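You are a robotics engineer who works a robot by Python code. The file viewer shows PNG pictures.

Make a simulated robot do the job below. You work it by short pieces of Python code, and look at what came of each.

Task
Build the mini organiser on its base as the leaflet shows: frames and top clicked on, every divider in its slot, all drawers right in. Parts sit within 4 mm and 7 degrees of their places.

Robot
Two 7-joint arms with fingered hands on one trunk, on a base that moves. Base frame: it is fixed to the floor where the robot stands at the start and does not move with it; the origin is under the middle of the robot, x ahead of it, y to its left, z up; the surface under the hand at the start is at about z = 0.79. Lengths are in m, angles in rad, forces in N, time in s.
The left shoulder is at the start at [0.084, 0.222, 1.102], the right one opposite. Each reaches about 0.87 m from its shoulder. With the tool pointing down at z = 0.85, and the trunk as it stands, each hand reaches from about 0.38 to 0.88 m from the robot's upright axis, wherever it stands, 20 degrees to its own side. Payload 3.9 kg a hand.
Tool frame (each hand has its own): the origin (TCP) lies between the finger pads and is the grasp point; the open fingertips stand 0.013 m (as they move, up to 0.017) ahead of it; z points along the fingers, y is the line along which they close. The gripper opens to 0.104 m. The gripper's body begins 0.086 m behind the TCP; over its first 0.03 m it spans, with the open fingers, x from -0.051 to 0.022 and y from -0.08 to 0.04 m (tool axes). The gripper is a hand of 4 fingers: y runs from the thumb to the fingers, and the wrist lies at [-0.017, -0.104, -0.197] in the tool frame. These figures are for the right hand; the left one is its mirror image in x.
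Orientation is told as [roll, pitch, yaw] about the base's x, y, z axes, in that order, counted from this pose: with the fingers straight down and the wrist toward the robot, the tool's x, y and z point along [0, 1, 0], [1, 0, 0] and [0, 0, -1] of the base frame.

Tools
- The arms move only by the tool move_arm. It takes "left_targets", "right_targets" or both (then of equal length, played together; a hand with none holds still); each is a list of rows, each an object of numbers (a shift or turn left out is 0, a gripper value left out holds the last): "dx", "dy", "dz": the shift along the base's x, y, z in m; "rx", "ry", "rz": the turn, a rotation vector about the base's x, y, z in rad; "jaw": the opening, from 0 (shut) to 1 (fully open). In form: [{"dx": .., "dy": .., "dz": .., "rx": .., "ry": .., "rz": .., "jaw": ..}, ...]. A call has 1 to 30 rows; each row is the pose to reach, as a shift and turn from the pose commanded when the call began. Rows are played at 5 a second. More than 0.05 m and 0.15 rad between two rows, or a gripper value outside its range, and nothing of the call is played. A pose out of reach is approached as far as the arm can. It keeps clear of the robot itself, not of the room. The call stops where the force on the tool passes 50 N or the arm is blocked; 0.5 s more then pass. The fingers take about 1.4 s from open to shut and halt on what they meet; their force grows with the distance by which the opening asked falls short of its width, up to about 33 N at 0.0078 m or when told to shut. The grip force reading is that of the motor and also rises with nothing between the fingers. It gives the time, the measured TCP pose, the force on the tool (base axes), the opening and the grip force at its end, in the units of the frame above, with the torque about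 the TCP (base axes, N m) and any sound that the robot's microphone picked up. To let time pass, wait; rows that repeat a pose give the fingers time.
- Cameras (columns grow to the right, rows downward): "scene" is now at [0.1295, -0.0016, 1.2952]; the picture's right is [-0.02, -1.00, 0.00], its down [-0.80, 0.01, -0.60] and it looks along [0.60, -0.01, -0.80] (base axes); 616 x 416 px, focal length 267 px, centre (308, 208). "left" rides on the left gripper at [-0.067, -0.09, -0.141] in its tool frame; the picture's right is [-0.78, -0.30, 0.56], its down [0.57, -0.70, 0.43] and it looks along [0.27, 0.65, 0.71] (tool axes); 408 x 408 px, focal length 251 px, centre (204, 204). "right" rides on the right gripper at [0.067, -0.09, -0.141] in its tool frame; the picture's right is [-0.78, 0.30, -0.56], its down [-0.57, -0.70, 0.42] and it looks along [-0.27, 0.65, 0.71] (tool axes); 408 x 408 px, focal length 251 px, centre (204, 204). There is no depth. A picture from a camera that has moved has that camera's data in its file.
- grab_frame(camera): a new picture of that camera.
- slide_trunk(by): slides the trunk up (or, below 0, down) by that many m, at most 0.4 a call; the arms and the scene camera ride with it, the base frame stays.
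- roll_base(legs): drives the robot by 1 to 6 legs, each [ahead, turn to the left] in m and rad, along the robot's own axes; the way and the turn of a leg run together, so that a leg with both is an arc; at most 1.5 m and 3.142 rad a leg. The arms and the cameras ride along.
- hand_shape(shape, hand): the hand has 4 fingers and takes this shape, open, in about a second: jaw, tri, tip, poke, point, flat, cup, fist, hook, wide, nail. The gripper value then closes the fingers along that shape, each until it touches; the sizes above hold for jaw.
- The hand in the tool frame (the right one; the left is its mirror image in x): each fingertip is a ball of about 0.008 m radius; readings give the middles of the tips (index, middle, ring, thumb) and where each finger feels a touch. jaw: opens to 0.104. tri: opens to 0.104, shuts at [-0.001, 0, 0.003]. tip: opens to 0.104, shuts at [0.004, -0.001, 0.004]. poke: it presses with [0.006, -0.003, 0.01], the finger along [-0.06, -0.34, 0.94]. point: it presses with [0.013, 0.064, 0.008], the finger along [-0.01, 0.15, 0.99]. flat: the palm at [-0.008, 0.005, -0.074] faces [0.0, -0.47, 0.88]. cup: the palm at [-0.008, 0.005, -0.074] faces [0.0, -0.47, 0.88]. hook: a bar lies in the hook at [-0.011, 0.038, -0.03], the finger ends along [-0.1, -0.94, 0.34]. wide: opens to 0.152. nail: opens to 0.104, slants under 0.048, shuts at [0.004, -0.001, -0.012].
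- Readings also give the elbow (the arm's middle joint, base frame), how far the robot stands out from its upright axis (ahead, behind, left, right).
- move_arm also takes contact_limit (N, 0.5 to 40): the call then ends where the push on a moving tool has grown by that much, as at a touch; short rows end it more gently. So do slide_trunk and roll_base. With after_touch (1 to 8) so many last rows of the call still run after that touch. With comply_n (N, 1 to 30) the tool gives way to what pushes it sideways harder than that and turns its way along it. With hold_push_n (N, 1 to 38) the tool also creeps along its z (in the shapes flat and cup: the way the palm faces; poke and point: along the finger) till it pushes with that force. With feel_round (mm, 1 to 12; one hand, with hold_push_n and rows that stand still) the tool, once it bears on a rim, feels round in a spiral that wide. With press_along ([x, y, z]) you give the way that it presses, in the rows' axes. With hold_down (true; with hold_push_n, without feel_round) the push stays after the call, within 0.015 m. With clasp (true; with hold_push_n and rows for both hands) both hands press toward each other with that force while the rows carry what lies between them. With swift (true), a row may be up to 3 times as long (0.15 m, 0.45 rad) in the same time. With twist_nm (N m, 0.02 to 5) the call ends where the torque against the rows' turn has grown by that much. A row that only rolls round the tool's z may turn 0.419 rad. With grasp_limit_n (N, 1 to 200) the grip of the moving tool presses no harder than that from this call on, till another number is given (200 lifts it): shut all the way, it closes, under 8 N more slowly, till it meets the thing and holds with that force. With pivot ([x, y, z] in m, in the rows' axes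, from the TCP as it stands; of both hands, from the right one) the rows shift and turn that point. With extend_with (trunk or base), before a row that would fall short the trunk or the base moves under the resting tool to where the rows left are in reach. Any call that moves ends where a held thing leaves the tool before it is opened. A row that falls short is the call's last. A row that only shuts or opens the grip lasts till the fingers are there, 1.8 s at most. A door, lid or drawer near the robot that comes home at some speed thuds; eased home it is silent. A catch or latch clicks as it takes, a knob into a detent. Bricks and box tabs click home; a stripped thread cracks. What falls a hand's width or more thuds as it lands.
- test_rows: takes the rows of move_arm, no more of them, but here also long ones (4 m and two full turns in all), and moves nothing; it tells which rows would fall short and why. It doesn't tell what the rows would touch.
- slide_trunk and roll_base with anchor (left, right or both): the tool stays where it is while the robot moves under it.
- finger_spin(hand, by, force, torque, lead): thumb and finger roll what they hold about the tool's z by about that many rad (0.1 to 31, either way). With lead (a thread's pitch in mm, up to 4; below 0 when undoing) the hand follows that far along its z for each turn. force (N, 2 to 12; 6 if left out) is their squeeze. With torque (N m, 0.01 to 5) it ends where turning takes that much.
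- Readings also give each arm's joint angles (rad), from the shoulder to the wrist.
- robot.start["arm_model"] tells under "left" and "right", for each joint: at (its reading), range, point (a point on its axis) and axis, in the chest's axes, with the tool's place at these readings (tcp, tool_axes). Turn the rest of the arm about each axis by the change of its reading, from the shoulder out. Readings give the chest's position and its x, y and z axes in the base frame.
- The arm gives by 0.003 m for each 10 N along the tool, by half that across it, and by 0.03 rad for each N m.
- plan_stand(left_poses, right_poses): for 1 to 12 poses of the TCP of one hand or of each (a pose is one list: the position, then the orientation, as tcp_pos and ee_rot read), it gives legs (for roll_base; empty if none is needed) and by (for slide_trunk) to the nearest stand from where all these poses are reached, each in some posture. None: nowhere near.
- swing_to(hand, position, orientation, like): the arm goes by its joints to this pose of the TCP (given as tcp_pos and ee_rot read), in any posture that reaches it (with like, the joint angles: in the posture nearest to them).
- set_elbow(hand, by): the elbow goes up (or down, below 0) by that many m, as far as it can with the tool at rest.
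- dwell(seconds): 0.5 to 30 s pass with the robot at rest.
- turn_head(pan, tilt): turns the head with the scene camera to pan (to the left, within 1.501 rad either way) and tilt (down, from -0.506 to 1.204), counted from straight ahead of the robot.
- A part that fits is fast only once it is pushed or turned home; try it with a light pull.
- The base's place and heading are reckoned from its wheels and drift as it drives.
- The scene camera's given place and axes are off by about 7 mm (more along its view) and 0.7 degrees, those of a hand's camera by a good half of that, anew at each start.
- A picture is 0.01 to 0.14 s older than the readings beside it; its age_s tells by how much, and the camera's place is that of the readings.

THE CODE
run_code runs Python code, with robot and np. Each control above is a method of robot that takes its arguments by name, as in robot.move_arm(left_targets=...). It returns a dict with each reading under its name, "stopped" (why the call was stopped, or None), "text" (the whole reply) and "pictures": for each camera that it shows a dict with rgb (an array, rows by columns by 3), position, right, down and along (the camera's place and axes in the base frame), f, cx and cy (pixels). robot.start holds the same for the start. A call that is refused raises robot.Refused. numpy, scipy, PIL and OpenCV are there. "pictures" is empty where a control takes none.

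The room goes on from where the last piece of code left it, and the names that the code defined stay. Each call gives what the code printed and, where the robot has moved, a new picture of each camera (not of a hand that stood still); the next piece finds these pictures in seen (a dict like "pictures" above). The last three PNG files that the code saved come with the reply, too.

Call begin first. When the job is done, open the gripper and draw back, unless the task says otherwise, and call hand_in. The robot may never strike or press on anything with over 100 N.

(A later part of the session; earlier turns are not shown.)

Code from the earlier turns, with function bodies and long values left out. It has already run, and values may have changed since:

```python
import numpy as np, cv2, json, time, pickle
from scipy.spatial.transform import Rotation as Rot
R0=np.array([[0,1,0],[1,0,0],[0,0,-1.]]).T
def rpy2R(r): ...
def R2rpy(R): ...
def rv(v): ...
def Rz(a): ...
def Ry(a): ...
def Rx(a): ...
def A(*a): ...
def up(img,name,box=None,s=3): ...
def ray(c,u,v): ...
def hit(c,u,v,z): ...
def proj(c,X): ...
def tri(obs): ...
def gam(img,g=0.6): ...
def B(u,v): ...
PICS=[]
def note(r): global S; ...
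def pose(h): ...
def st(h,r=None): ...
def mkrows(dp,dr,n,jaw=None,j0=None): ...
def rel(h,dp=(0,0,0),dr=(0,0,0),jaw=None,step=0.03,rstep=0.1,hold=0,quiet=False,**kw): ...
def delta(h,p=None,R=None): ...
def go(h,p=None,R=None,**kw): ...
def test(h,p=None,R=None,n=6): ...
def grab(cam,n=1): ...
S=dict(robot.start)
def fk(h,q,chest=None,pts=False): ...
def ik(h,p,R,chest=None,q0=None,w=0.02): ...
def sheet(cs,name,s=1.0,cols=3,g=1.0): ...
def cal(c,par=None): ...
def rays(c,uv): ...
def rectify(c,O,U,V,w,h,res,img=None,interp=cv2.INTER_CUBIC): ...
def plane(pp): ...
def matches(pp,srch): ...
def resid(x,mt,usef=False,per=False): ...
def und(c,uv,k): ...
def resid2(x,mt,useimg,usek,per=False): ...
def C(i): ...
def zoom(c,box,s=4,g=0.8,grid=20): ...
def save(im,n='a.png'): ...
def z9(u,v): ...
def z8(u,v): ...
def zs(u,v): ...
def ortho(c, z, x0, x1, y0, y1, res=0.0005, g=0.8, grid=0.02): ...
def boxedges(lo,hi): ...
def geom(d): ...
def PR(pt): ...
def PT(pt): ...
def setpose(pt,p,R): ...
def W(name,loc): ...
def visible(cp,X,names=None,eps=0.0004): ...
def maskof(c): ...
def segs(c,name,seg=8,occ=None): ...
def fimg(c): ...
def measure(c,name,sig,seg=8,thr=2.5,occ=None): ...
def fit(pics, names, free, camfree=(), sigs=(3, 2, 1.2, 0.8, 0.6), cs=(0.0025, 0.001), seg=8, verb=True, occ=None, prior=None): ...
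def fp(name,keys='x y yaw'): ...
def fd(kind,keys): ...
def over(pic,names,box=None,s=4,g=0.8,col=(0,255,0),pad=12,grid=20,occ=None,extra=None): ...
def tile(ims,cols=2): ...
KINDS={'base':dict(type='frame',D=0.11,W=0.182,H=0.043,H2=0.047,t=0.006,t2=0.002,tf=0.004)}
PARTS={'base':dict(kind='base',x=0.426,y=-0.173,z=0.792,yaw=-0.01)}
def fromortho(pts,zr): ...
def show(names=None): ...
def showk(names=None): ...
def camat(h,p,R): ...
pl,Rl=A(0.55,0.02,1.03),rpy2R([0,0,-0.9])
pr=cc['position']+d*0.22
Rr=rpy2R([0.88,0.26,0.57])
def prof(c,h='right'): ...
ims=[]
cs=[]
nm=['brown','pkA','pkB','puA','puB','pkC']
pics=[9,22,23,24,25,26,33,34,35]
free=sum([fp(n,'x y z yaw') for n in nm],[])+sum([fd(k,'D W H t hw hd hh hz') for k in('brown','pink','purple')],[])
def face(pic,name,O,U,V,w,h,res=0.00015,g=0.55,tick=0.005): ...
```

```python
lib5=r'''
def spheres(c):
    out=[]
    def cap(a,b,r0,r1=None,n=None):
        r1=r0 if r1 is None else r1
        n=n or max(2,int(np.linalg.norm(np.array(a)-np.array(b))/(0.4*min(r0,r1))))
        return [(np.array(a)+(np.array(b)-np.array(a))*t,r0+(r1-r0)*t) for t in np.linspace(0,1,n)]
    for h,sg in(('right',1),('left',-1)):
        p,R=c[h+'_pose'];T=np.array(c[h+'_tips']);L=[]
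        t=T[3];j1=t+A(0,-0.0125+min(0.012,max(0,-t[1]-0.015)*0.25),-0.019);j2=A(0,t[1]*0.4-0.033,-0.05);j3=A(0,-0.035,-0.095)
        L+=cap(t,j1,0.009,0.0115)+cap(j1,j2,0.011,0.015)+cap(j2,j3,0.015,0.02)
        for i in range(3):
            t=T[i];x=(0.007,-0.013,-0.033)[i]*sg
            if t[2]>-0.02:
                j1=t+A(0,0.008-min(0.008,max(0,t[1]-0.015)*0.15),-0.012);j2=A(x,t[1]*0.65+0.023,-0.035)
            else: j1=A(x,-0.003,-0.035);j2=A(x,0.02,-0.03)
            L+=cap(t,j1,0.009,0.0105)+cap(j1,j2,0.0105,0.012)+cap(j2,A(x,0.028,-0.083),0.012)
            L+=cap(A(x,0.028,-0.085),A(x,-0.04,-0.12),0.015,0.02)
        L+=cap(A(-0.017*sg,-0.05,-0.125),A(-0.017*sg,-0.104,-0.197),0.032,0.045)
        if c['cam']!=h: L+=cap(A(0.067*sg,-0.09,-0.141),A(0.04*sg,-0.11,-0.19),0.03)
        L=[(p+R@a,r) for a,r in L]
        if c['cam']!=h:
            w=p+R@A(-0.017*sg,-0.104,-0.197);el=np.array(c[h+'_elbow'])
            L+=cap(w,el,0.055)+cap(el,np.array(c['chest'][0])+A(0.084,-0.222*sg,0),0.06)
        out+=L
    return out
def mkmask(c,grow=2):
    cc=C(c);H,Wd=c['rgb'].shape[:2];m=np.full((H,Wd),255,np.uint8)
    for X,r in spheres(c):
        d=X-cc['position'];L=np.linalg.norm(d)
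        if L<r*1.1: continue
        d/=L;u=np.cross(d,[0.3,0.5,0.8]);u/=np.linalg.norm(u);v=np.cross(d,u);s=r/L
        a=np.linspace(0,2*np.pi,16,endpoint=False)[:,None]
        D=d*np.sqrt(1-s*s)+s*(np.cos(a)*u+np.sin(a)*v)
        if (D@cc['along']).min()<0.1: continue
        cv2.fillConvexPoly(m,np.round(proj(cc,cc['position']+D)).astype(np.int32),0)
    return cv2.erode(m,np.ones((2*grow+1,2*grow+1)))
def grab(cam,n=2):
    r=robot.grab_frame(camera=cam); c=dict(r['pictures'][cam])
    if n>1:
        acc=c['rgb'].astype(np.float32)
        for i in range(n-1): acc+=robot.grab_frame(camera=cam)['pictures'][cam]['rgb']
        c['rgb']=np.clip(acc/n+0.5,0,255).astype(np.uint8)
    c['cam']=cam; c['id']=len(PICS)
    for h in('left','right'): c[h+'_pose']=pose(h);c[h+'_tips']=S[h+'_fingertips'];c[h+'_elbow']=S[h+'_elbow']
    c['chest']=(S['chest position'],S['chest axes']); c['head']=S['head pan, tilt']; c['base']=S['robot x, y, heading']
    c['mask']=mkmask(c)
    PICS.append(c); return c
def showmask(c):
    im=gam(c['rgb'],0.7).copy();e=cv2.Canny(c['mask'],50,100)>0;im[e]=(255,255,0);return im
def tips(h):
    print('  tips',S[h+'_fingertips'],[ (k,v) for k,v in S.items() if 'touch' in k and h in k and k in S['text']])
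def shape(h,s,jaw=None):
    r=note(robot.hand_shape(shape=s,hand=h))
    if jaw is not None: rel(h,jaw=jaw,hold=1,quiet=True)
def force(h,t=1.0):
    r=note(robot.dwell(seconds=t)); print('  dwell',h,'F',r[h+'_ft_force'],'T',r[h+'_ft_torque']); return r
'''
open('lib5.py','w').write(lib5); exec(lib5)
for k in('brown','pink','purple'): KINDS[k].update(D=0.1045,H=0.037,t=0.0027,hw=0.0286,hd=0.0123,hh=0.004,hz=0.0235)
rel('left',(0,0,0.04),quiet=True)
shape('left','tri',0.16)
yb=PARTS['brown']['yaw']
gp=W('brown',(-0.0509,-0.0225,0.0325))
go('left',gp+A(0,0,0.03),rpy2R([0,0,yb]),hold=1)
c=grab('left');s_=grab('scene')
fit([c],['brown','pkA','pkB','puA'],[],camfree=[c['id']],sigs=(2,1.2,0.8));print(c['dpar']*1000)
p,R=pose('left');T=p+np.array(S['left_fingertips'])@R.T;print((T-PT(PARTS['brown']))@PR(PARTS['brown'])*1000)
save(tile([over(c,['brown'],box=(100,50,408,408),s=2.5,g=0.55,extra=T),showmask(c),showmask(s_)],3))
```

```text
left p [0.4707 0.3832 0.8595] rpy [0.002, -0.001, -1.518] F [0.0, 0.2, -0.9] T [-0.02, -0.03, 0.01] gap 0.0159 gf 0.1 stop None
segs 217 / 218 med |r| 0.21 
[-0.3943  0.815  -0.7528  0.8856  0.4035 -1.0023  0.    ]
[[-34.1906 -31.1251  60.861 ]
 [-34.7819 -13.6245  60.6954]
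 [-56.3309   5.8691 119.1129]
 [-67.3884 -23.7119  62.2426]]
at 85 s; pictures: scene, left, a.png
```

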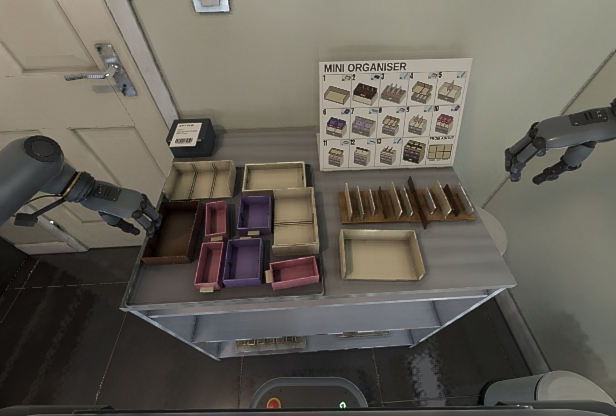

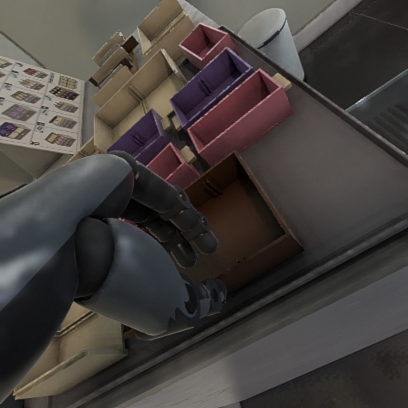

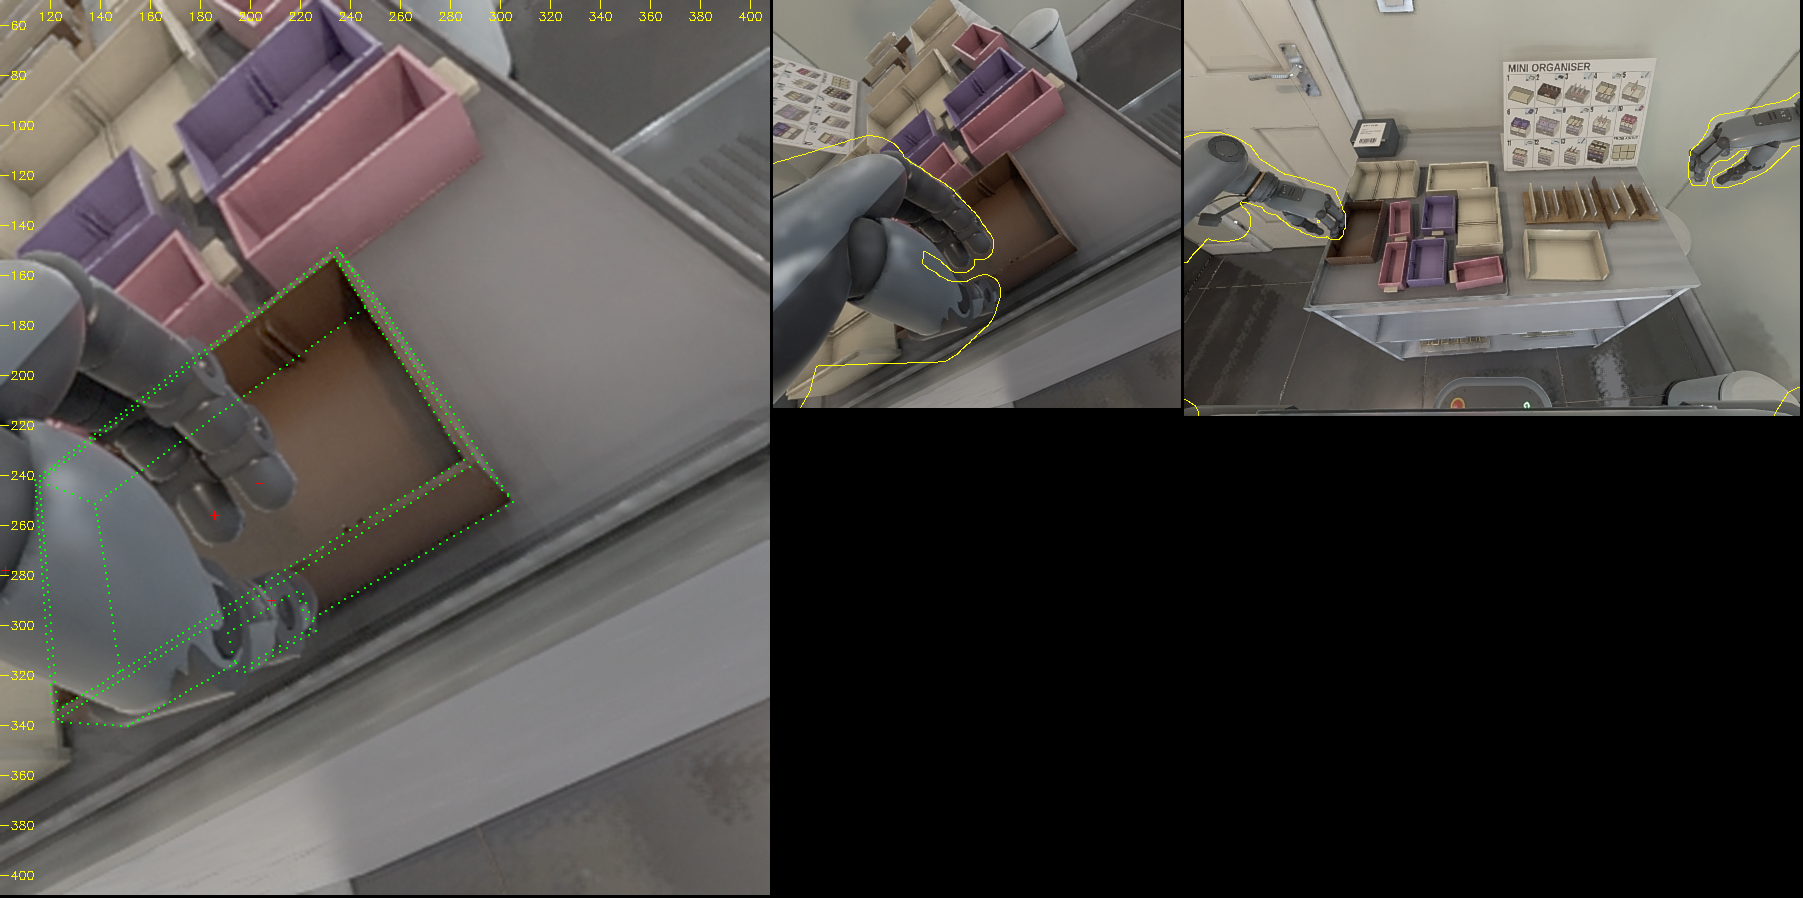

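```python
MT={}
for h in('left','right'):
    ts=[];Rs=[]
    for c in PICS:
        if c['cam']==h:
            p,R=c[h+'_pose'];cc=cal(c);ts.append(R.T@(cc['position']-p));Rs.append(R.T@np.array([cc['right'],cc['down'],cc['along']]).T)
    MT[h]=(np.mean(ts,0),Rot.from_matrix(Rs).mean().as_matrix());print(h,len(ts),MT[h][0],np.std(ts,0))
def tpose(c):
    cc=C(c);t,M=MT[c['cam']];R=np.array([cc['right'],cc['down'],cc['along']]).T@M.T
    return cc['position']-R@t,R
c=PICS[-2];p,R=tpose(c);print(p,R2rpy(R),gp)
r=rel('left',(gp-p)*[1,1,0],quiet=True)
r=rel('left',(0,0,(gp-p)[2]),step=0.005,contact_limit=4)
force('left',1)
r=rel('left',jaw=0,hold=2);print(r['text'])
c1=grab('left')
r=rel('left',(0,0,0.012),step=0.003,hold=2)
force('left',2);tips('left')
c=grab('left');s_=grab('scene')
save(tile([over(c1,['brown'],box=(100,50,408,408),s=2.5,g=0.55),over(c,['brown'],box=(100,50,408,408),s=2.5,g=0.55)],3))
```

```text
left 20 [-0.0702 -0.0806 -0.1394] [0.001  0.0008 0.0009]
right 13 [ 0.0701 -0.09   -0.1403] [0.0007 0.0009 0.0009]
[0.4696 0.3843 0.858 ] [ 0.0011  0.0022 -1.5169] [0.4718 0.3841 0.8275]
left p [0.4736 0.3849 0.8266] rpy [0.0, -0.001, -1.516] F [0.8, -0.6, 1.6] T [-0.01, -0.02, -0.01] gap 0.0159 gf 0.1 stop None
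  dwell left F [0.3, 0.2, -0.2] T [0.02, 0.02, -0.01]
left p [0.4735 0.3851 0.8269] rpy [0.0, -0.001, -1.518] F [-0.4, 0.4, 0.0] T [-0.05, -0.02, -0.03] gap 0.0 gf 32.6 stop None
   >> left_touch: [[-0.0073, 0.0018, 0.0036], [0.0109, 0.002, 0.0023], -, [0.0003, -0.0006, 0.0023]]
clock: 90.2
left_tcp_pos: [0.4735, 0.3851, 0.8269]
left_ee_rot: [0.0, -0.001, -1.518]
left_ft_force: [-0.4, 0.4, 0.0]
left_mean force: [-0.07, -0.1, 0.14]
left_ft_torque: [-0.05, -0.02, -0.03]
left_finger_gap: 0.0
left_grip_force: 32.6
left_shape: tri
left_fingertips: [[-0.0067, 0.0064, 0.0044], [0.0111, 0.0075, 0.0032], [0.0296, -0.0072, -0.0592], [0.0013, -0.0062, 0.0022]]
left_touch: [[-0.0073, 0.0018, 0.0036], [0.0109, 0.002, 0.0023], -, [0.0003, -0.0006, 0.0023]]
left_joint angles: [0.173, 1.141, -0.227, 1.63, 1.784, -1.407, -1.381]
left_elbow: [0.1358, 0.48, 1.077]
right_tcp_pos: [0.4814, -0.421, 1.0203]
right_ee_rot: [0.003, -0.001, 1.205]
right_ft_force: [-0.5, 1.0, 0.2]
right_mean force: [0.13, -0.02, -0.02]
right_ft_torque: [-0.03, 0.01, 0.01]
right_finger_gap: 0.0215
right_grip_force: 0.0
right_shape: tri
right_fingertips: [[0.0079, 0.0184, 0.0042], [-0.011, 0.0179, 0.0041], [-0.0299, -0.0074, -0.0541], [0.0005, -0.0202, 0.0027]]
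right_joint angles: [0.155, 1.175, 0.274, 1.775, 1.796, -1.677, -0.892]
right_elbow: [0.1307, -0.4891, 1.097]
left joints allow a turn about the tool's z of: [2.094, -3.142]
trunk travel left (down, up): [-0.65, 0.29]
robot x, y, heading: [0.0025, 0.0022, 0.0]
stands out: [0.538, 0.235, 0.551, 0.577]
chest position: [0.0, -0.0001, 1.1969]
chest axes: [[1.0, 0.0001, 0.0], [-0.0001, 1.0, 0.0], [0.0, 0.0, 1.0]]
head pan, tilt: [0.0, 0.92]
left p [0.4736 0.3841 0.8383] rpy [0.0, 0.001, -1.516] F [0.0, 0.2, -0.2] T [0.0, 0.03, 0.01] gap 0.0 gf 32.8 stop None
   >> left_touch: [[-0.0062, 0.002, 0.0026], [0.011, 0.0015, 0.0033], -, [0.0014, -0.001, 0.0014]]
  dwell left F [-0.5, 0.1, -0.3] T [-0.01, -0.01, -0.04]
  tips [[-0.0067, 0.0064, 0.0044], [0.0117, 0.006, 0.0024], [0.0301, -0.0043, -0.0646], [-0.0002, -0.0068, 0.0022]] [('left_touch', [[-0.0071, 0.0017, 0.0031], [0.01, 0.0023, 0.0024], None, [0.0005, -0.0007, 0.0033]])]
at 94 s; pictures: scene, left, a.png
```

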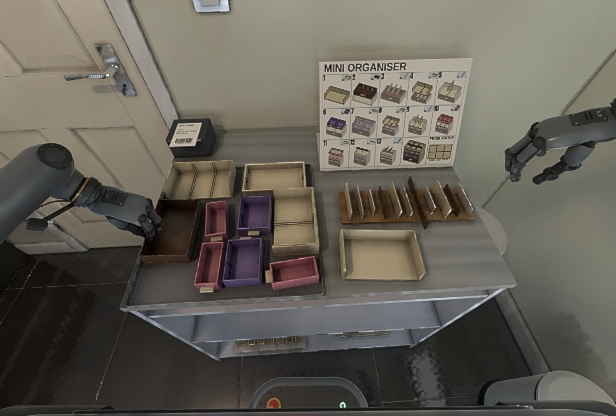

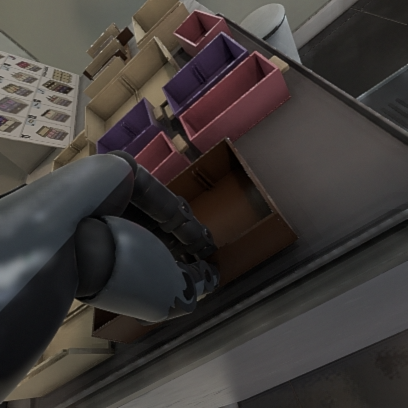

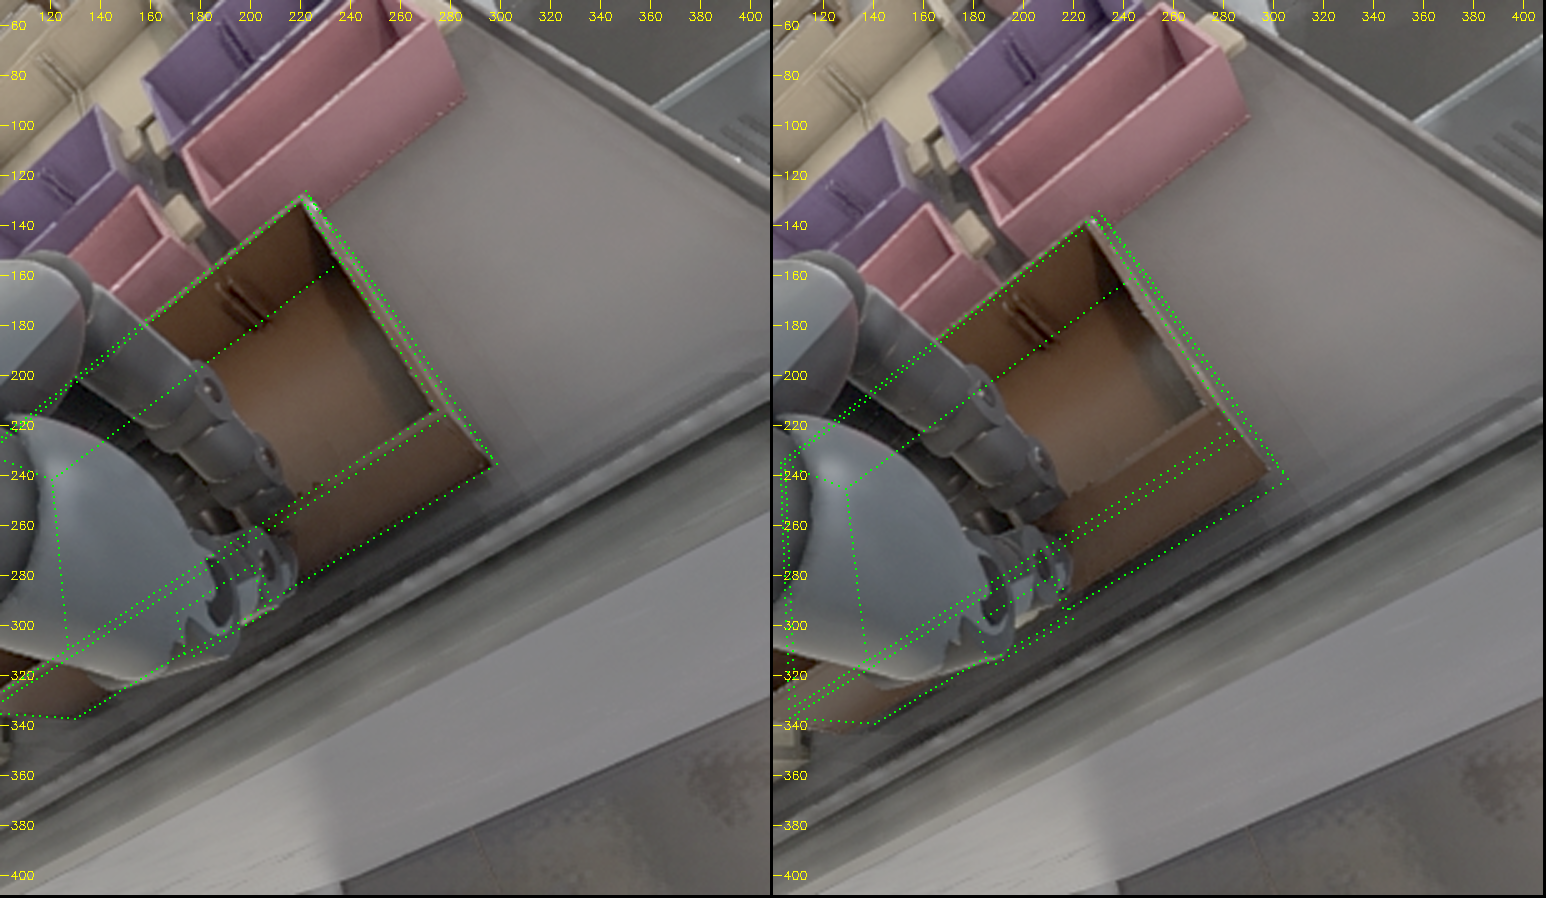

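```python
ALL6='x y z yaw rx ry'
br0=dict(PARTS['brown'])
def track(name,cs,others=(),sigs=(4,3,2,1.2,0.8),keys=ALL6):
    return fit(cs,[name]+list(others),fp(name,keys),camfree=[c['id'] for c in cs if c['cam']!='scene'],sigs=sigs)
PARTS['brown'].update(ry=0.11,z=0.801)
track('brown',[c,s_],['pkB','puB','pkC','pkA'])
r=rel('left',(0,0,0.010),step=0.003,hold=2)
force('left',2)
c=grab('left');s_=grab('scene')
PARTS['brown'].update(ry=0.16,z=0.808)
track('brown',[c,s_],['pkB','puB','pkC','pkA'])
save(tile([over(c,['brown'],box=(100,50,408,408),s=2.5,g=0.55),over(s_,['brown'],s=700,g=0.55)],3))
```

```text
segs 466 / 469 med |r| 0.18 x=498.2(0.2) y=338.7(0.3) z=801.4(0.4) yaw=-1503.9(2.8) rx=3.4(4.5) ry=124.4(3.8)
left p [0.4724 0.3838 0.8492] rpy [0.0, 0.001, -1.516] F [0.3, 0.1, -1.0] T [0.02, 0.05, 0.02] gap 0.0 gf 32.8 stop None
   >> left_touch: [[-0.0069, 0.0019, 0.0034], [0.0108, 0.0025, 0.0028], -, [-0.0002, -0.0013, 0.0028]]
  dwell left F [-0.2, -0.8, -0.9] T [0.05, 0.07, 0.03]
segs 460 / 462 med |r| 0.19 x=498.6(0.3) y=342.1(0.3) z=807.6(0.4) yaw=-1477.9(2.8) rx=-0.0(4.7) ry=201.9(3.7)
at 97 s; pictures: scene, left, a.png
```

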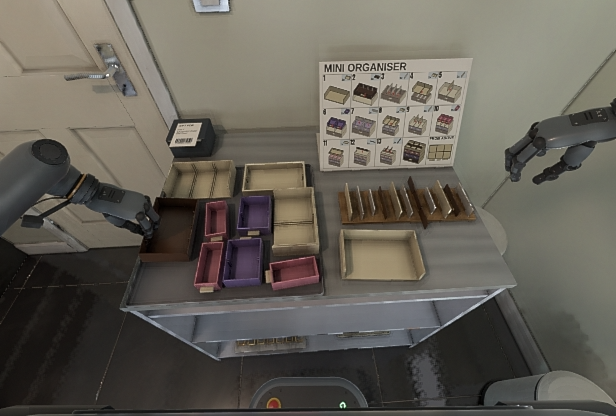

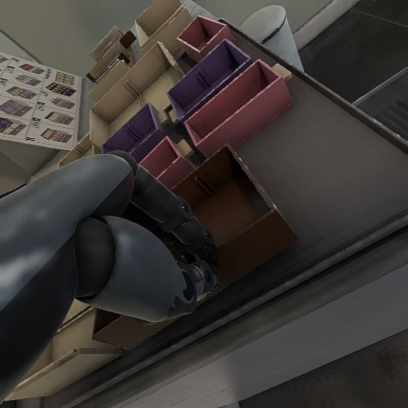

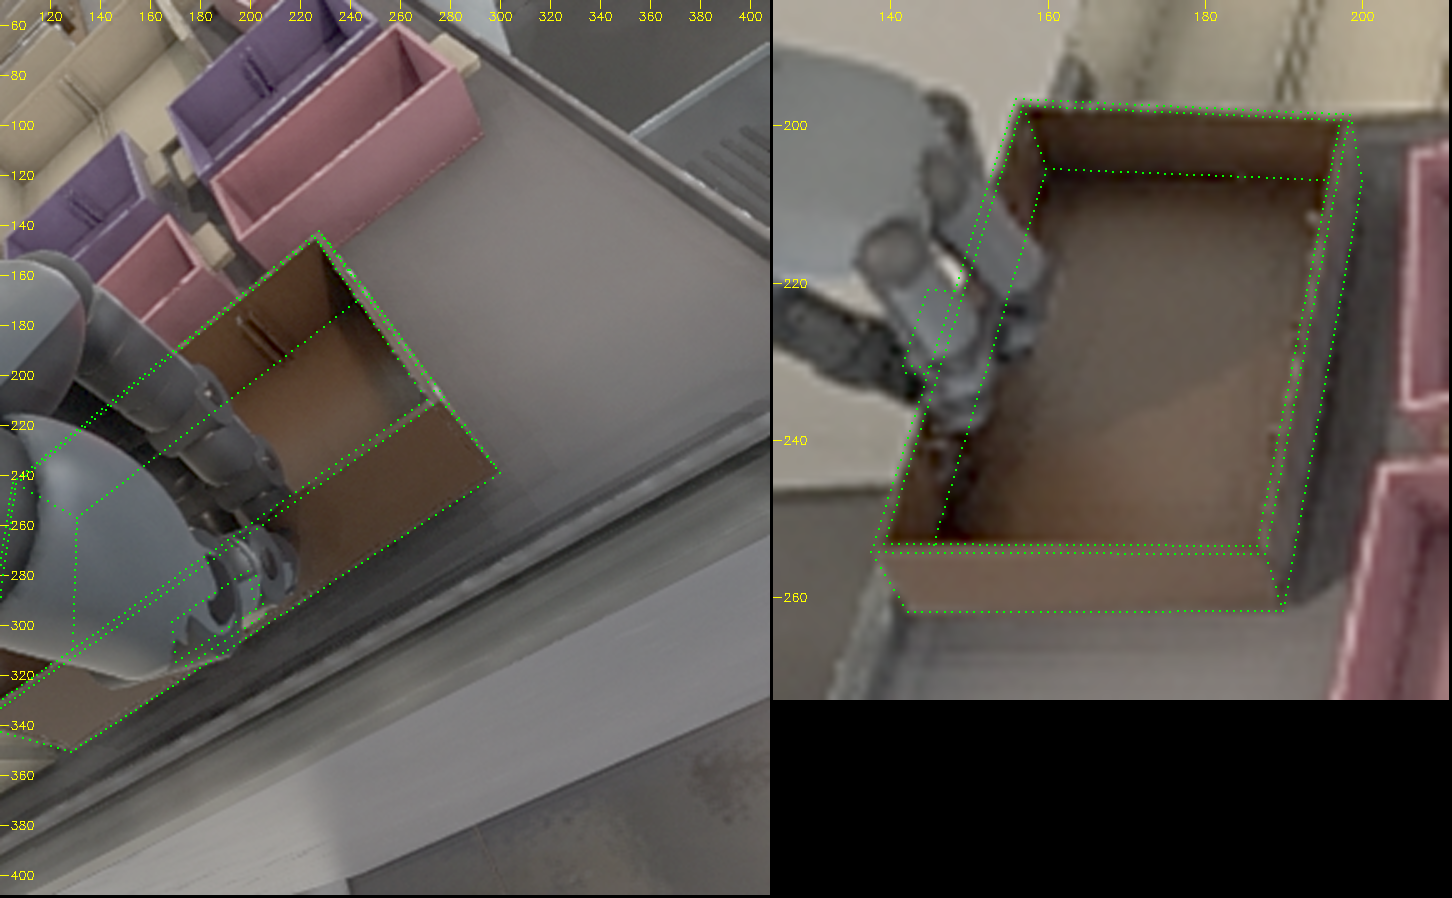

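```python
def inhand(name,c):
    h=c['cam'];p,R=tpose(c);pt=PARTS[name]
    HELD[h]=(name,R.T@(PT(pt)-p),R.T@PR(pt))
    print('  in hand',(HELD[h][1]*1000).round(1),(Rot.from_matrix(R0@HELD[h][2]).as_rotvec()*1000).round(0))
def follow(h):
    name,t,Rr=HELD[h];p,R=pose(h);setpose(PARTS[name],p+R@t,R@Rr)
HELD={}
inhand('brown',c)
r=rel('left',(0,0,0.008),step=0.003,hold=2)
for i in range(2):
    force('left',2.5)
    c=grab('left');s_=grab('scene');follow('left')
    track('brown',[c,s_],['pkB','puB','pkC','pkA']);inhand('brown',c)
tips('left')
```

```text
in hand [23.5 42.8 40.2] [ -4. 197.  38.]
left p [0.4725 0.3836 0.8568] rpy [0.0, 0.001, -1.516] F [0.6, 0.4, -1.3] T [0.01, 0.05, 0.01] gap 0.0 gf 33.3 stop None
   >> left_touch: [[-0.0075, 0.0017, 0.0033], [0.0116, 0.0027, 0.0034], -, [-0.0004, -0.0009, 0.0024]]
  dwell left F [-0.1, 1.0, -1.0] T [0.04, 0.05, 0.03]
segs 471 / 472 med |r| 0.20 x=498.8(0.3) y=342.2(0.3) z=815.4(0.4) yaw=-1484.1(2.8) rx=-2.1(4.6) ry=202.2(3.7)
  in hand [23.2 42.9 40.2] [ -5. 198.  32.]
  dwell left F [-0.5, 0.8, -0.1] T [0.04, 0.02, -0.01]
segs 468 / 471 med |r| 0.21 x=499.2(0.3) y=342.7(0.3) z=815.3(0.4) yaw=-1469.4(2.9) rx=-3.8(4.9) ry=200.2(3.7)
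  in hand [23.5 42.5 40.4] [ -8. 196.  47.]
  tips [[-0.0069, 0.0066, 0.0038], [0.0106, 0.0059, 0.0035], [0.0301, -0.0043, -0.0646], [-0.0002, -0.0068, 0.0022]] [('left_touch', [[-0.0073, 0.0015, 0.003], [0.0109, 0.0016, 0.0032], None, [-0.0003, -0.0006, 0.0033]])]
at 103 s; pictures: scene, left
```

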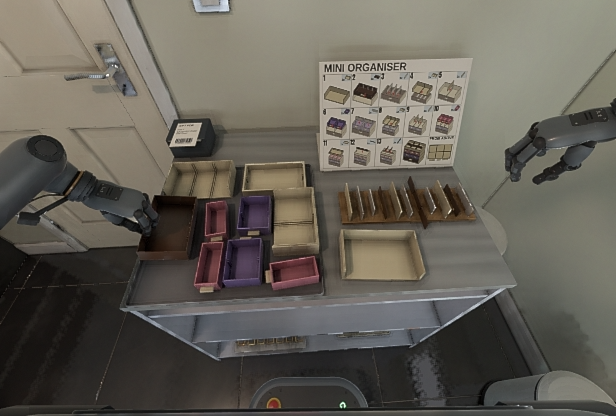

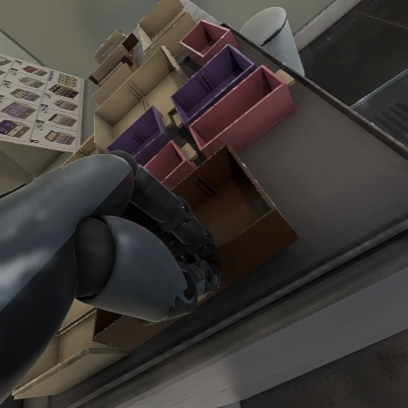

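```python
def toolfor(h,p,Rp):
    name,t,Rr=HELD[h];R=Rp@Rr.T;return np.array(p)-R@t,R
def carry(h,p,Rp,**kw):
    pt,R=toolfor(h,p,Rp);kw.setdefault('step',0.02);kw.setdefault('rstep',0.07)
    r=go(h,pt,R,**kw);follow(h);return r
Rb=PR(PARTS['base'])
tgt=W('base',(-0.003,0,0.0075))
for dz in(0,0.08):
    pt,R=toolfor('left',tgt+A(0,0,dz),Rb);print(pt,R2rpy(R),ik('left',pt,R)[1:])
go('right',A(0.57,-0.36,0.93),rpy2R([0,0,1.57]),step=0.04,rstep=0.12)
r=rel('left',(0,0,0.07),step=0.012);follow('left')
carry('left',A(0.47,0.30,0.89),Rz(-1.2))
pt,R=toolfor('left',tgt+A(0,0,0.09),Rb);test('left',pt,R,10)
```

```text
[ 0.3721 -0.1931  0.829 ] [ 0.0125 -0.1958 -0.0727] (np.float64(8.272957024594074e-06), np.float64(7.956477946875728e-05), np.float64(0.3019828737585304))
[ 0.3721 -0.1931  0.909 ] [ 0.0125 -0.1958 -0.0727] (np.float64(1.4452528100331374e-05), np.float64(0.00013456177280377302), np.float64(0.22179411870944285))
right p [ 0.5695 -0.3616  0.9312] rpy [0.003, 0.002, 1.57] F [0.5, -0.2, 1.0] T [-0.03, 0.01, -0.01] gap 0.0215 gf 0.1 stop None
   >> left_touch: [[-0.0076, 0.002, 0.0032], [0.011, 0.0009, 0.0026], -, [-0.0005, -0.0004, 0.0036]]
left p [0.472  0.3829 0.9272] rpy [0.0, 0.004, -1.518] F [0.7, -0.6, 0.0] T [0.04, 0.03, 0.02] gap 0.0 gf 32.9 stop None
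   >> left_touch: [[-0.0074, 0.0016, 0.0036], [0.0112, 0.0009, 0.0035], -, [0.0002, -0.0005, 0.0036]]
left p [0.4339 0.3389 0.9224] rpy [0.012, -0.199, -1.252] F [0.5, 0.7, -0.5] T [0.06, 0.06, -0.06] gap 0.0 gf 33.3 stop None
   >> left_touch: [[-0.0068, 0.002, 0.0035], [0.011, 0.0013, 0.0034], -, [0.0001, -0.0007, 0.002]]
left hand would fall short: row 4, 5, 6, 7, 8, 9, 10 (row 4: the arm would meet the robot's body; short by 0.03 m and 0.052 rad; another posture of the arm reaches the last pose; with extend_with the robot looks for a place from which the rows are in reach)
left fingertips at the last pose, as now bent (base frame): [[0.378, -0.2, 0.914], [0.379, -0.182, 0.915], [0.357, -0.162, 0.98], [0.366, -0.192, 0.914]]
at 108 s; pictures: scene, right, left
```

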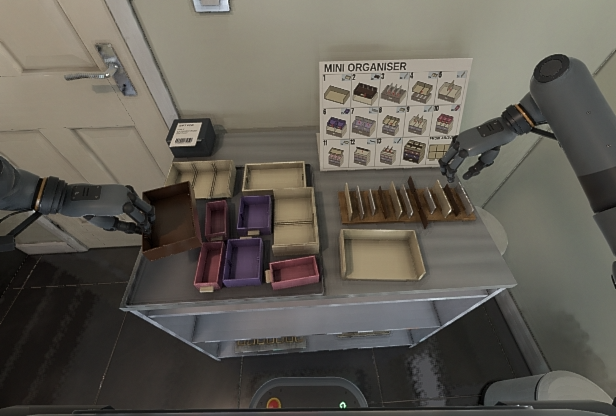

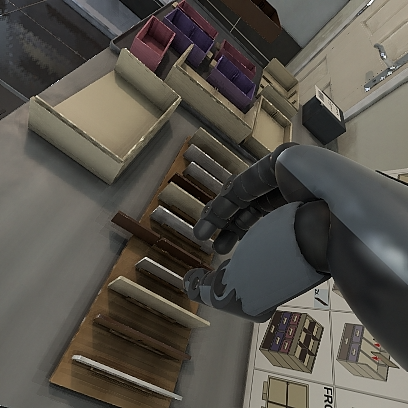

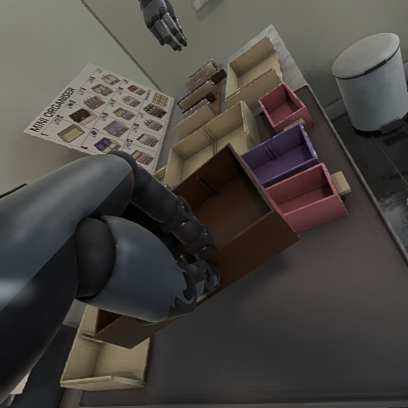

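```python
def pathrows(h,wps,step=0.025,rstep=0.08):
    p0,Rs=pose(h);pc,Rc=p0,Rs;rows=[]
    for p,R in wps:
        p=pc if p is None else np.array(p,float);R=Rc if R is None else R
        dr=Rot.from_matrix(R@Rc.T).as_rotvec();n=max(1,int(np.ceil(max(np.linalg.norm(p-pc)/step,np.linalg.norm(dr)/rstep))))
        for i in range(1,n+1):
            pp=pc+(p-pc)*i/n-p0;rr=Rot.from_matrix(rv(dr*i/n)@Rc@Rs.T).as_rotvec()
            rows.append(dict(dx=pp[0],dy=pp[1],dz=pp[2],rx=rr[0],ry=rr[1],rz=rr[2]))
        pc,Rc=p,R
    return [{k:float(v) for k,v in r.items()} for r in rows]
def testpath(h,wps):
    rows=pathrows(h,wps,0.06,0.25)
    r=robot.test_rows(**{h+'_targets':rows[:30]});print(len(rows),r['text'].split('\n')[0]);return 'every row is in reach' in r['text']
for xo in(0.55,0.62):
    wps=[toolfor('left',A(xo,0.2,0.89),Rz(-0.9)),toolfor('left',A(xo,-0.05,0.89),Rz(-0.5)),toolfor('left',A(0.48,-0.17,0.89),Rz(-0.2)),toolfor('left',tgt+A(0,0,0.09),Rb),toolfor('left',tgt,Rb)]
    testpath('left',wps)
print(S['left_joint angles'],S['left_elbow'])
q=ik('left',*toolfor('left',tgt,Rb))[0];print(q,fk('left',q,pts=True)[2][3])
```

```text
14 every row is in reach
15 every row is in reach
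[-0.26, 1.26, 0.218, 2.014, 2.007, -1.19, -1.084] [0.0502, 0.5005, 1.1109]
[ 0.3091 -0.1067 -1.3612  1.6004 -0.5583 -1.5903  1.3354] [0.1591 0.1595 0.9254]
at 108 s; pictures: scene
```

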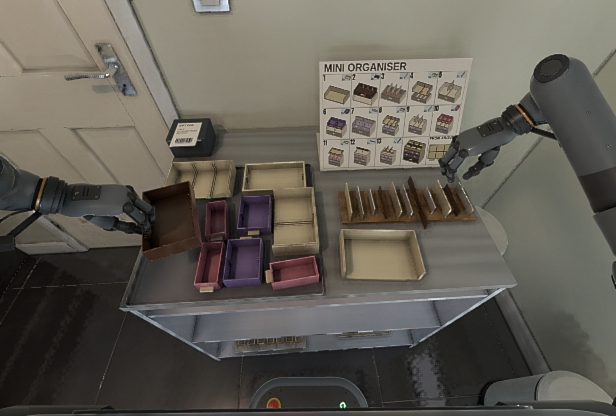

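```python
def st(h,r=None):
    r=r or S
    print(h,'p',np.array(r[h+'_tcp_pos']),'rpy',r[h+'_ee_rot'],'F',r[h+'_ft_force'],'gap',r[h+'_finger_gap'],'gf',r[h+'_grip_force'],'el',np.round(r[h+'_elbow'],2),'stop',r.get('stopped'))
    known=('clock','left_','right_','trunk travel','robot x','stands out','chest','head pan','left joints allow','right joints allow')
    for l in r['text'].split('\n'):
        if l.strip() and not l.startswith(known): print('   >>',l)
for p,a in[((0.55,0.2,0.89),-0.9),((0.55,-0.05,0.89),-0.5),((0.48,-0.17,0.89),-0.2)]:
    r=carry('left',A(*p),Rz(a))
    if r['stopped']: break
else:
    r=carry('left',tgt+A(-0.004,0,0.065),Rb,hold=2)
def look(cams=('left','right','scene'),n=2): return [grab(k,n) for k in cams]
cs=look();follow('left')
track('brown',cs,['base','f2','pkC','d1','d2','d3','d5']);inhand('brown',cs[0])
def relto(a,b):
    Rb_=PR(PARTS[b]);t=Rb_.T@(PT(PARTS[a])-PT(PARTS[b]));r=Rot.from_matrix(Rb_.T@PR(PARTS[a])).as_rotvec()
    print('  %s in %s: t'%(a,b),(t*1000).round(2),'r',(r*1000).round(1));return t,r
relto('brown','base')
save(tile([over(c,['brown','base'],s=620,g=0.6) for c in cs],3))
```

```text
left p [0.5004 0.227  0.9188] rpy [0.013, -0.194, -0.948] F [-0.4, 0.4, -2.0] gap 0.0 gf 32.6 el [0.11 0.5  1.1 ] stop None
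left p [ 0.4949 -0.0449  0.9239] rpy [0.012, -0.197, -0.553] F [-0.5, 0.5, -0.4] gap 0.0 gf 32.6 el [0.22 0.32 0.97] stop None
left p [ 0.429  -0.1815  0.9196] rpy [0.014, -0.196, -0.247] F [-0.5, -0.8, -0.8] gap 0.0 gf 32.8 el [0.24 0.18 0.96] stop None
left p [ 0.3666 -0.1934  0.8929] rpy [0.009, -0.203, -0.066] F [-0.7, 0.1, -0.8] gap 0.0 gf 32.9 el [0.24 0.16 0.96] stop None
segs 640 / 642 med |r| 0.21 x=417.7(0.2) y=-174.1(0.2) z=859.1(0.2) yaw=-30.9(1.9) rx=-42.1(1.9) ry=11.6(2.9)
  in hand [21.9 41.6 43. ] [-46. 213.  38.]
  brown in base: t [-8.47 -1.46 68.71] r [-42.1  11.7  -6.5]
at 116 s; pictures: scene, left, a.png
```

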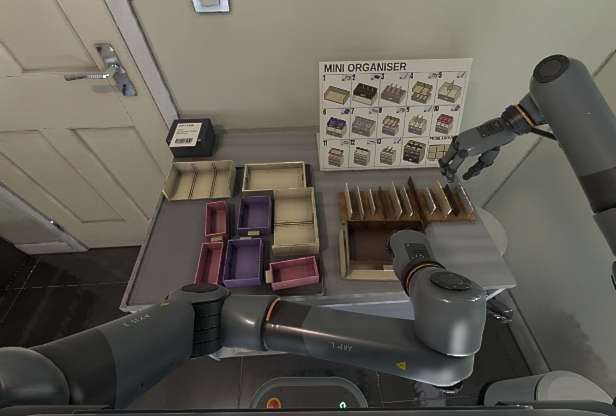

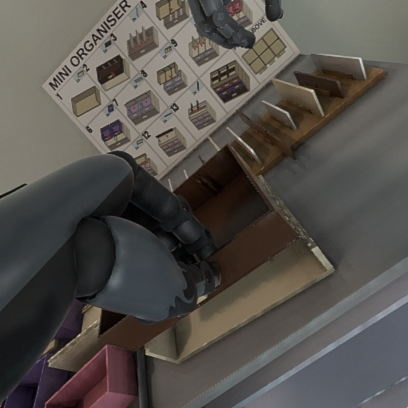

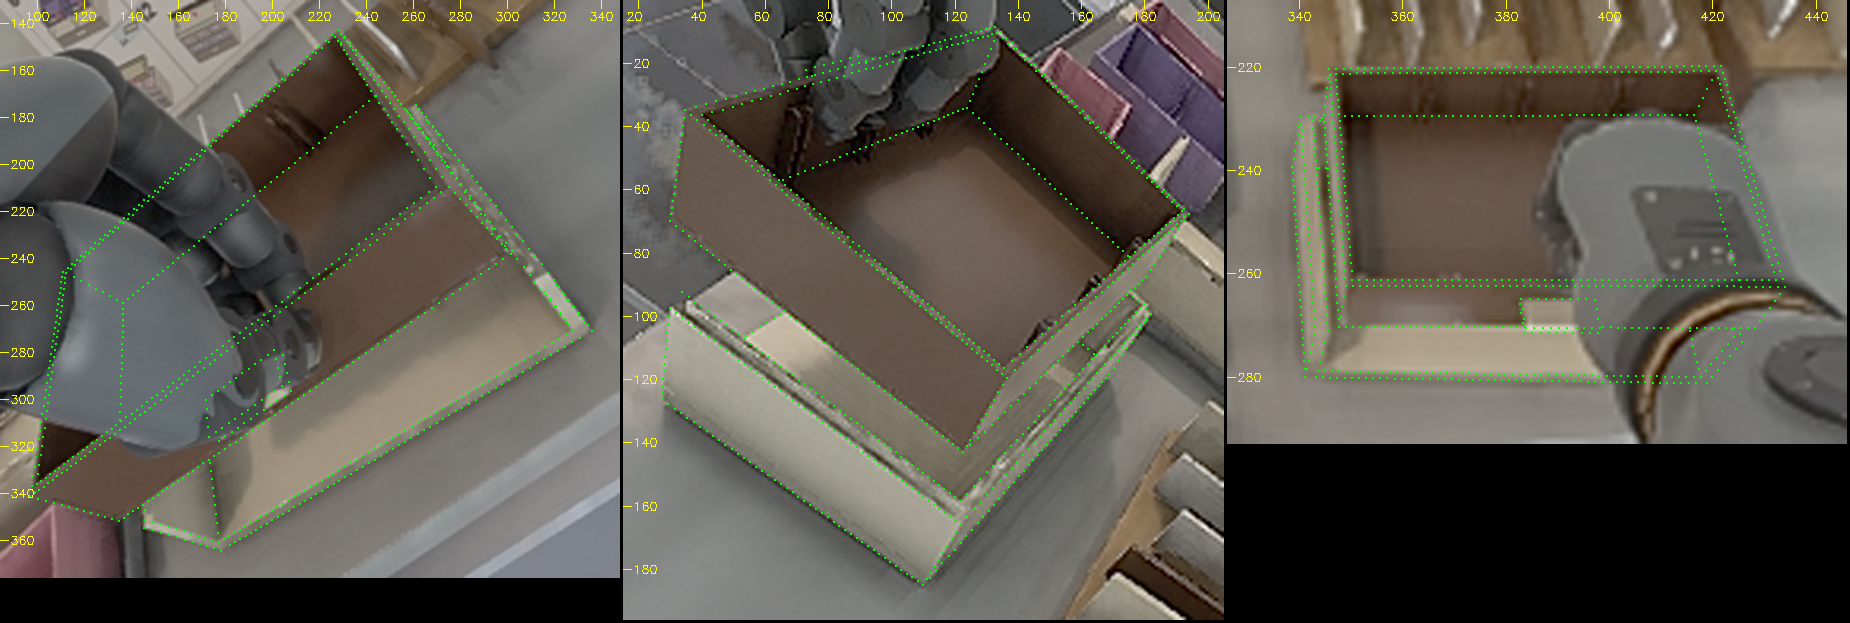

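```python
def correct(h,a,b,t,r=(0,0,0),**kw):
    Rd=PR(PARTS[b])@rv(r);pd=W(b,t);Ra=PR(PARTS[a]);pa=PT(PARTS[a]);D=Rd@Ra.T
    p,R=pose(h);pn=pd+D@(p-pa)
    kw.setdefault('step',0.006);kw.setdefault('rstep',0.04);kw.setdefault('hold',0 if 'contact_limit' in kw else 1);kw.setdefault('quiet',True)
    res=rel(h,pn-p,Rot.from_matrix(D).as_rotvec(),**kw)
    if res['stopped']: follow(h)
    else: setpose(PARTS[a],pd,Rd)
    return res
def meas(h,a,b,ctx,cams=('left','right','scene'),sigs=(2,1.2,0.8,0.6),keys=ALL6):
    global cs
    cs=look(cams)
    track(a,cs,[b]+list(ctx),sigs,keys);inhand(a,[c for c in cs if c['cam']==h][0])
    return relto(a,b)
ctx=['f2','pkC','d1','d2','d3','d5']
correct('left','brown','base',(-0.006,0,0.058));meas('left','brown','base',ctx)
correct('left','brown','base',(-0.006,0,0.054));meas('left','brown','base',ctx)
save(tile([over(c,['brown','base'],s=620,g=0.6) for c in cs],3))
```

```text
segs 636 / 640 med |r| 0.20 x=419.9(0.2) y=-172.2(0.2) z=848.6(0.2) yaw=-24.3(2.0) rx=1.3(2.1) ry=10.5(3.2)
  in hand [21.8 41.7 43. ] [-46. 211.  36.]
  brown in base: t [-6.28  0.53 58.19] r [ 1.3 10.5  0.1]
segs 638 / 643 med |r| 0.21 x=421.0(0.2) y=-172.7(0.2) z=846.0(0.2) yaw=-25.0(1.9) rx=3.5(2.1) ry=-5.8(3.1)
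  in hand [21.8 41.8 43. ] [-46. 212.  35.]
  brown in base: t [-5.18 -0.   55.53] r [ 3.5 -5.8 -0.6]
at 118 s; pictures: scene, left, a.png
```

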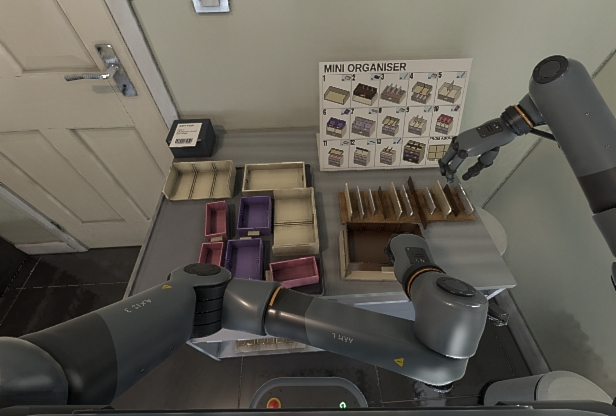

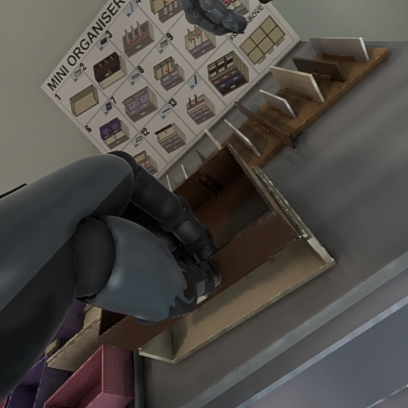

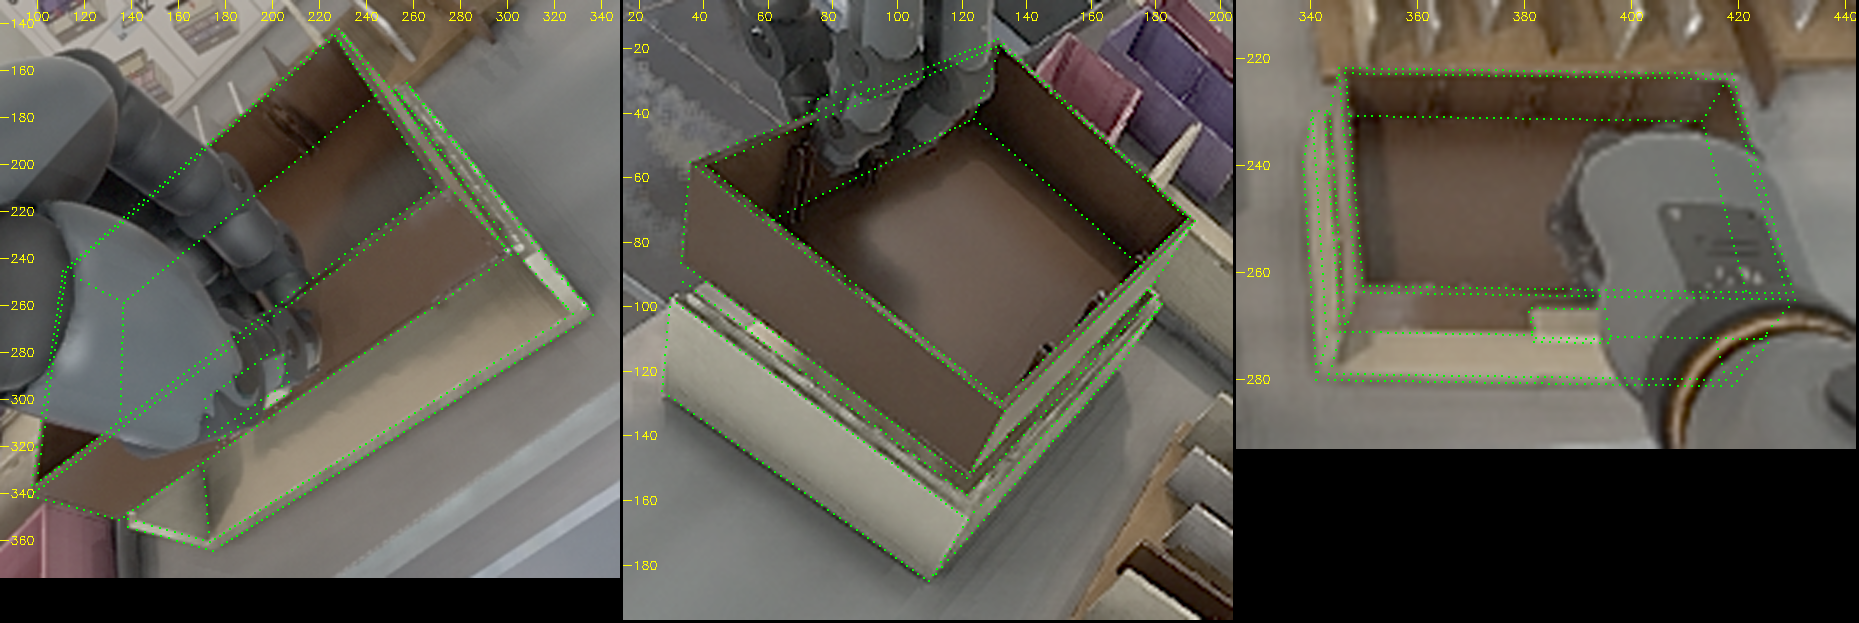

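```python
r=correct('left','brown','base',(-0.006,0,0.040),contact_limit=3,step=0.003);t,rr=meas('left','brown','base',ctx)
if not r['stopped'] and abs(rr[1])<0.04 and abs(rr[0])<0.03:
    r=correct('left','brown','base',(-0.005,0,0.012),contact_limit=3,step=0.004);t,rr=meas('left','brown','base',ctx)
st('left')
save(tile([over(c,['brown','base'],s=620,g=0.6) for c in cs],3))
```

```text
segs 615 / 625 med |r| 0.21 x=419.2(0.2) y=-172.2(0.2) z=829.2(0.2) yaw=-24.5(2.0) rx=2.9(2.3) ry=-6.8(3.3)
  in hand [21.9 41.7 43. ] [-45. 211.  36.]
  brown in base: t [-6.97  0.46 38.77] r [ 2.9 -6.8 -0.2]
segs 623 / 630 med |r| 0.20 x=421.5(0.2) y=-174.0(0.2) z=802.5(0.2) yaw=-20.8(2.6) rx=-2.2(2.4) ry=1.4(3.6)
  in hand [22.2 41.7 43. ] [-42. 212.  39.]
  brown in base: t [-4.68 -1.21 12.08] r [-2.2  1.4  3.6]
left p [ 0.3703 -0.195   0.8353] rpy [0.043, -0.207, -0.067] F [-0.6, -0.3, -0.5] gap 0.0 gf 33.2 el [0.26 0.17 0.98] stop None
at 121 s; pictures: scene, left, a.png
```

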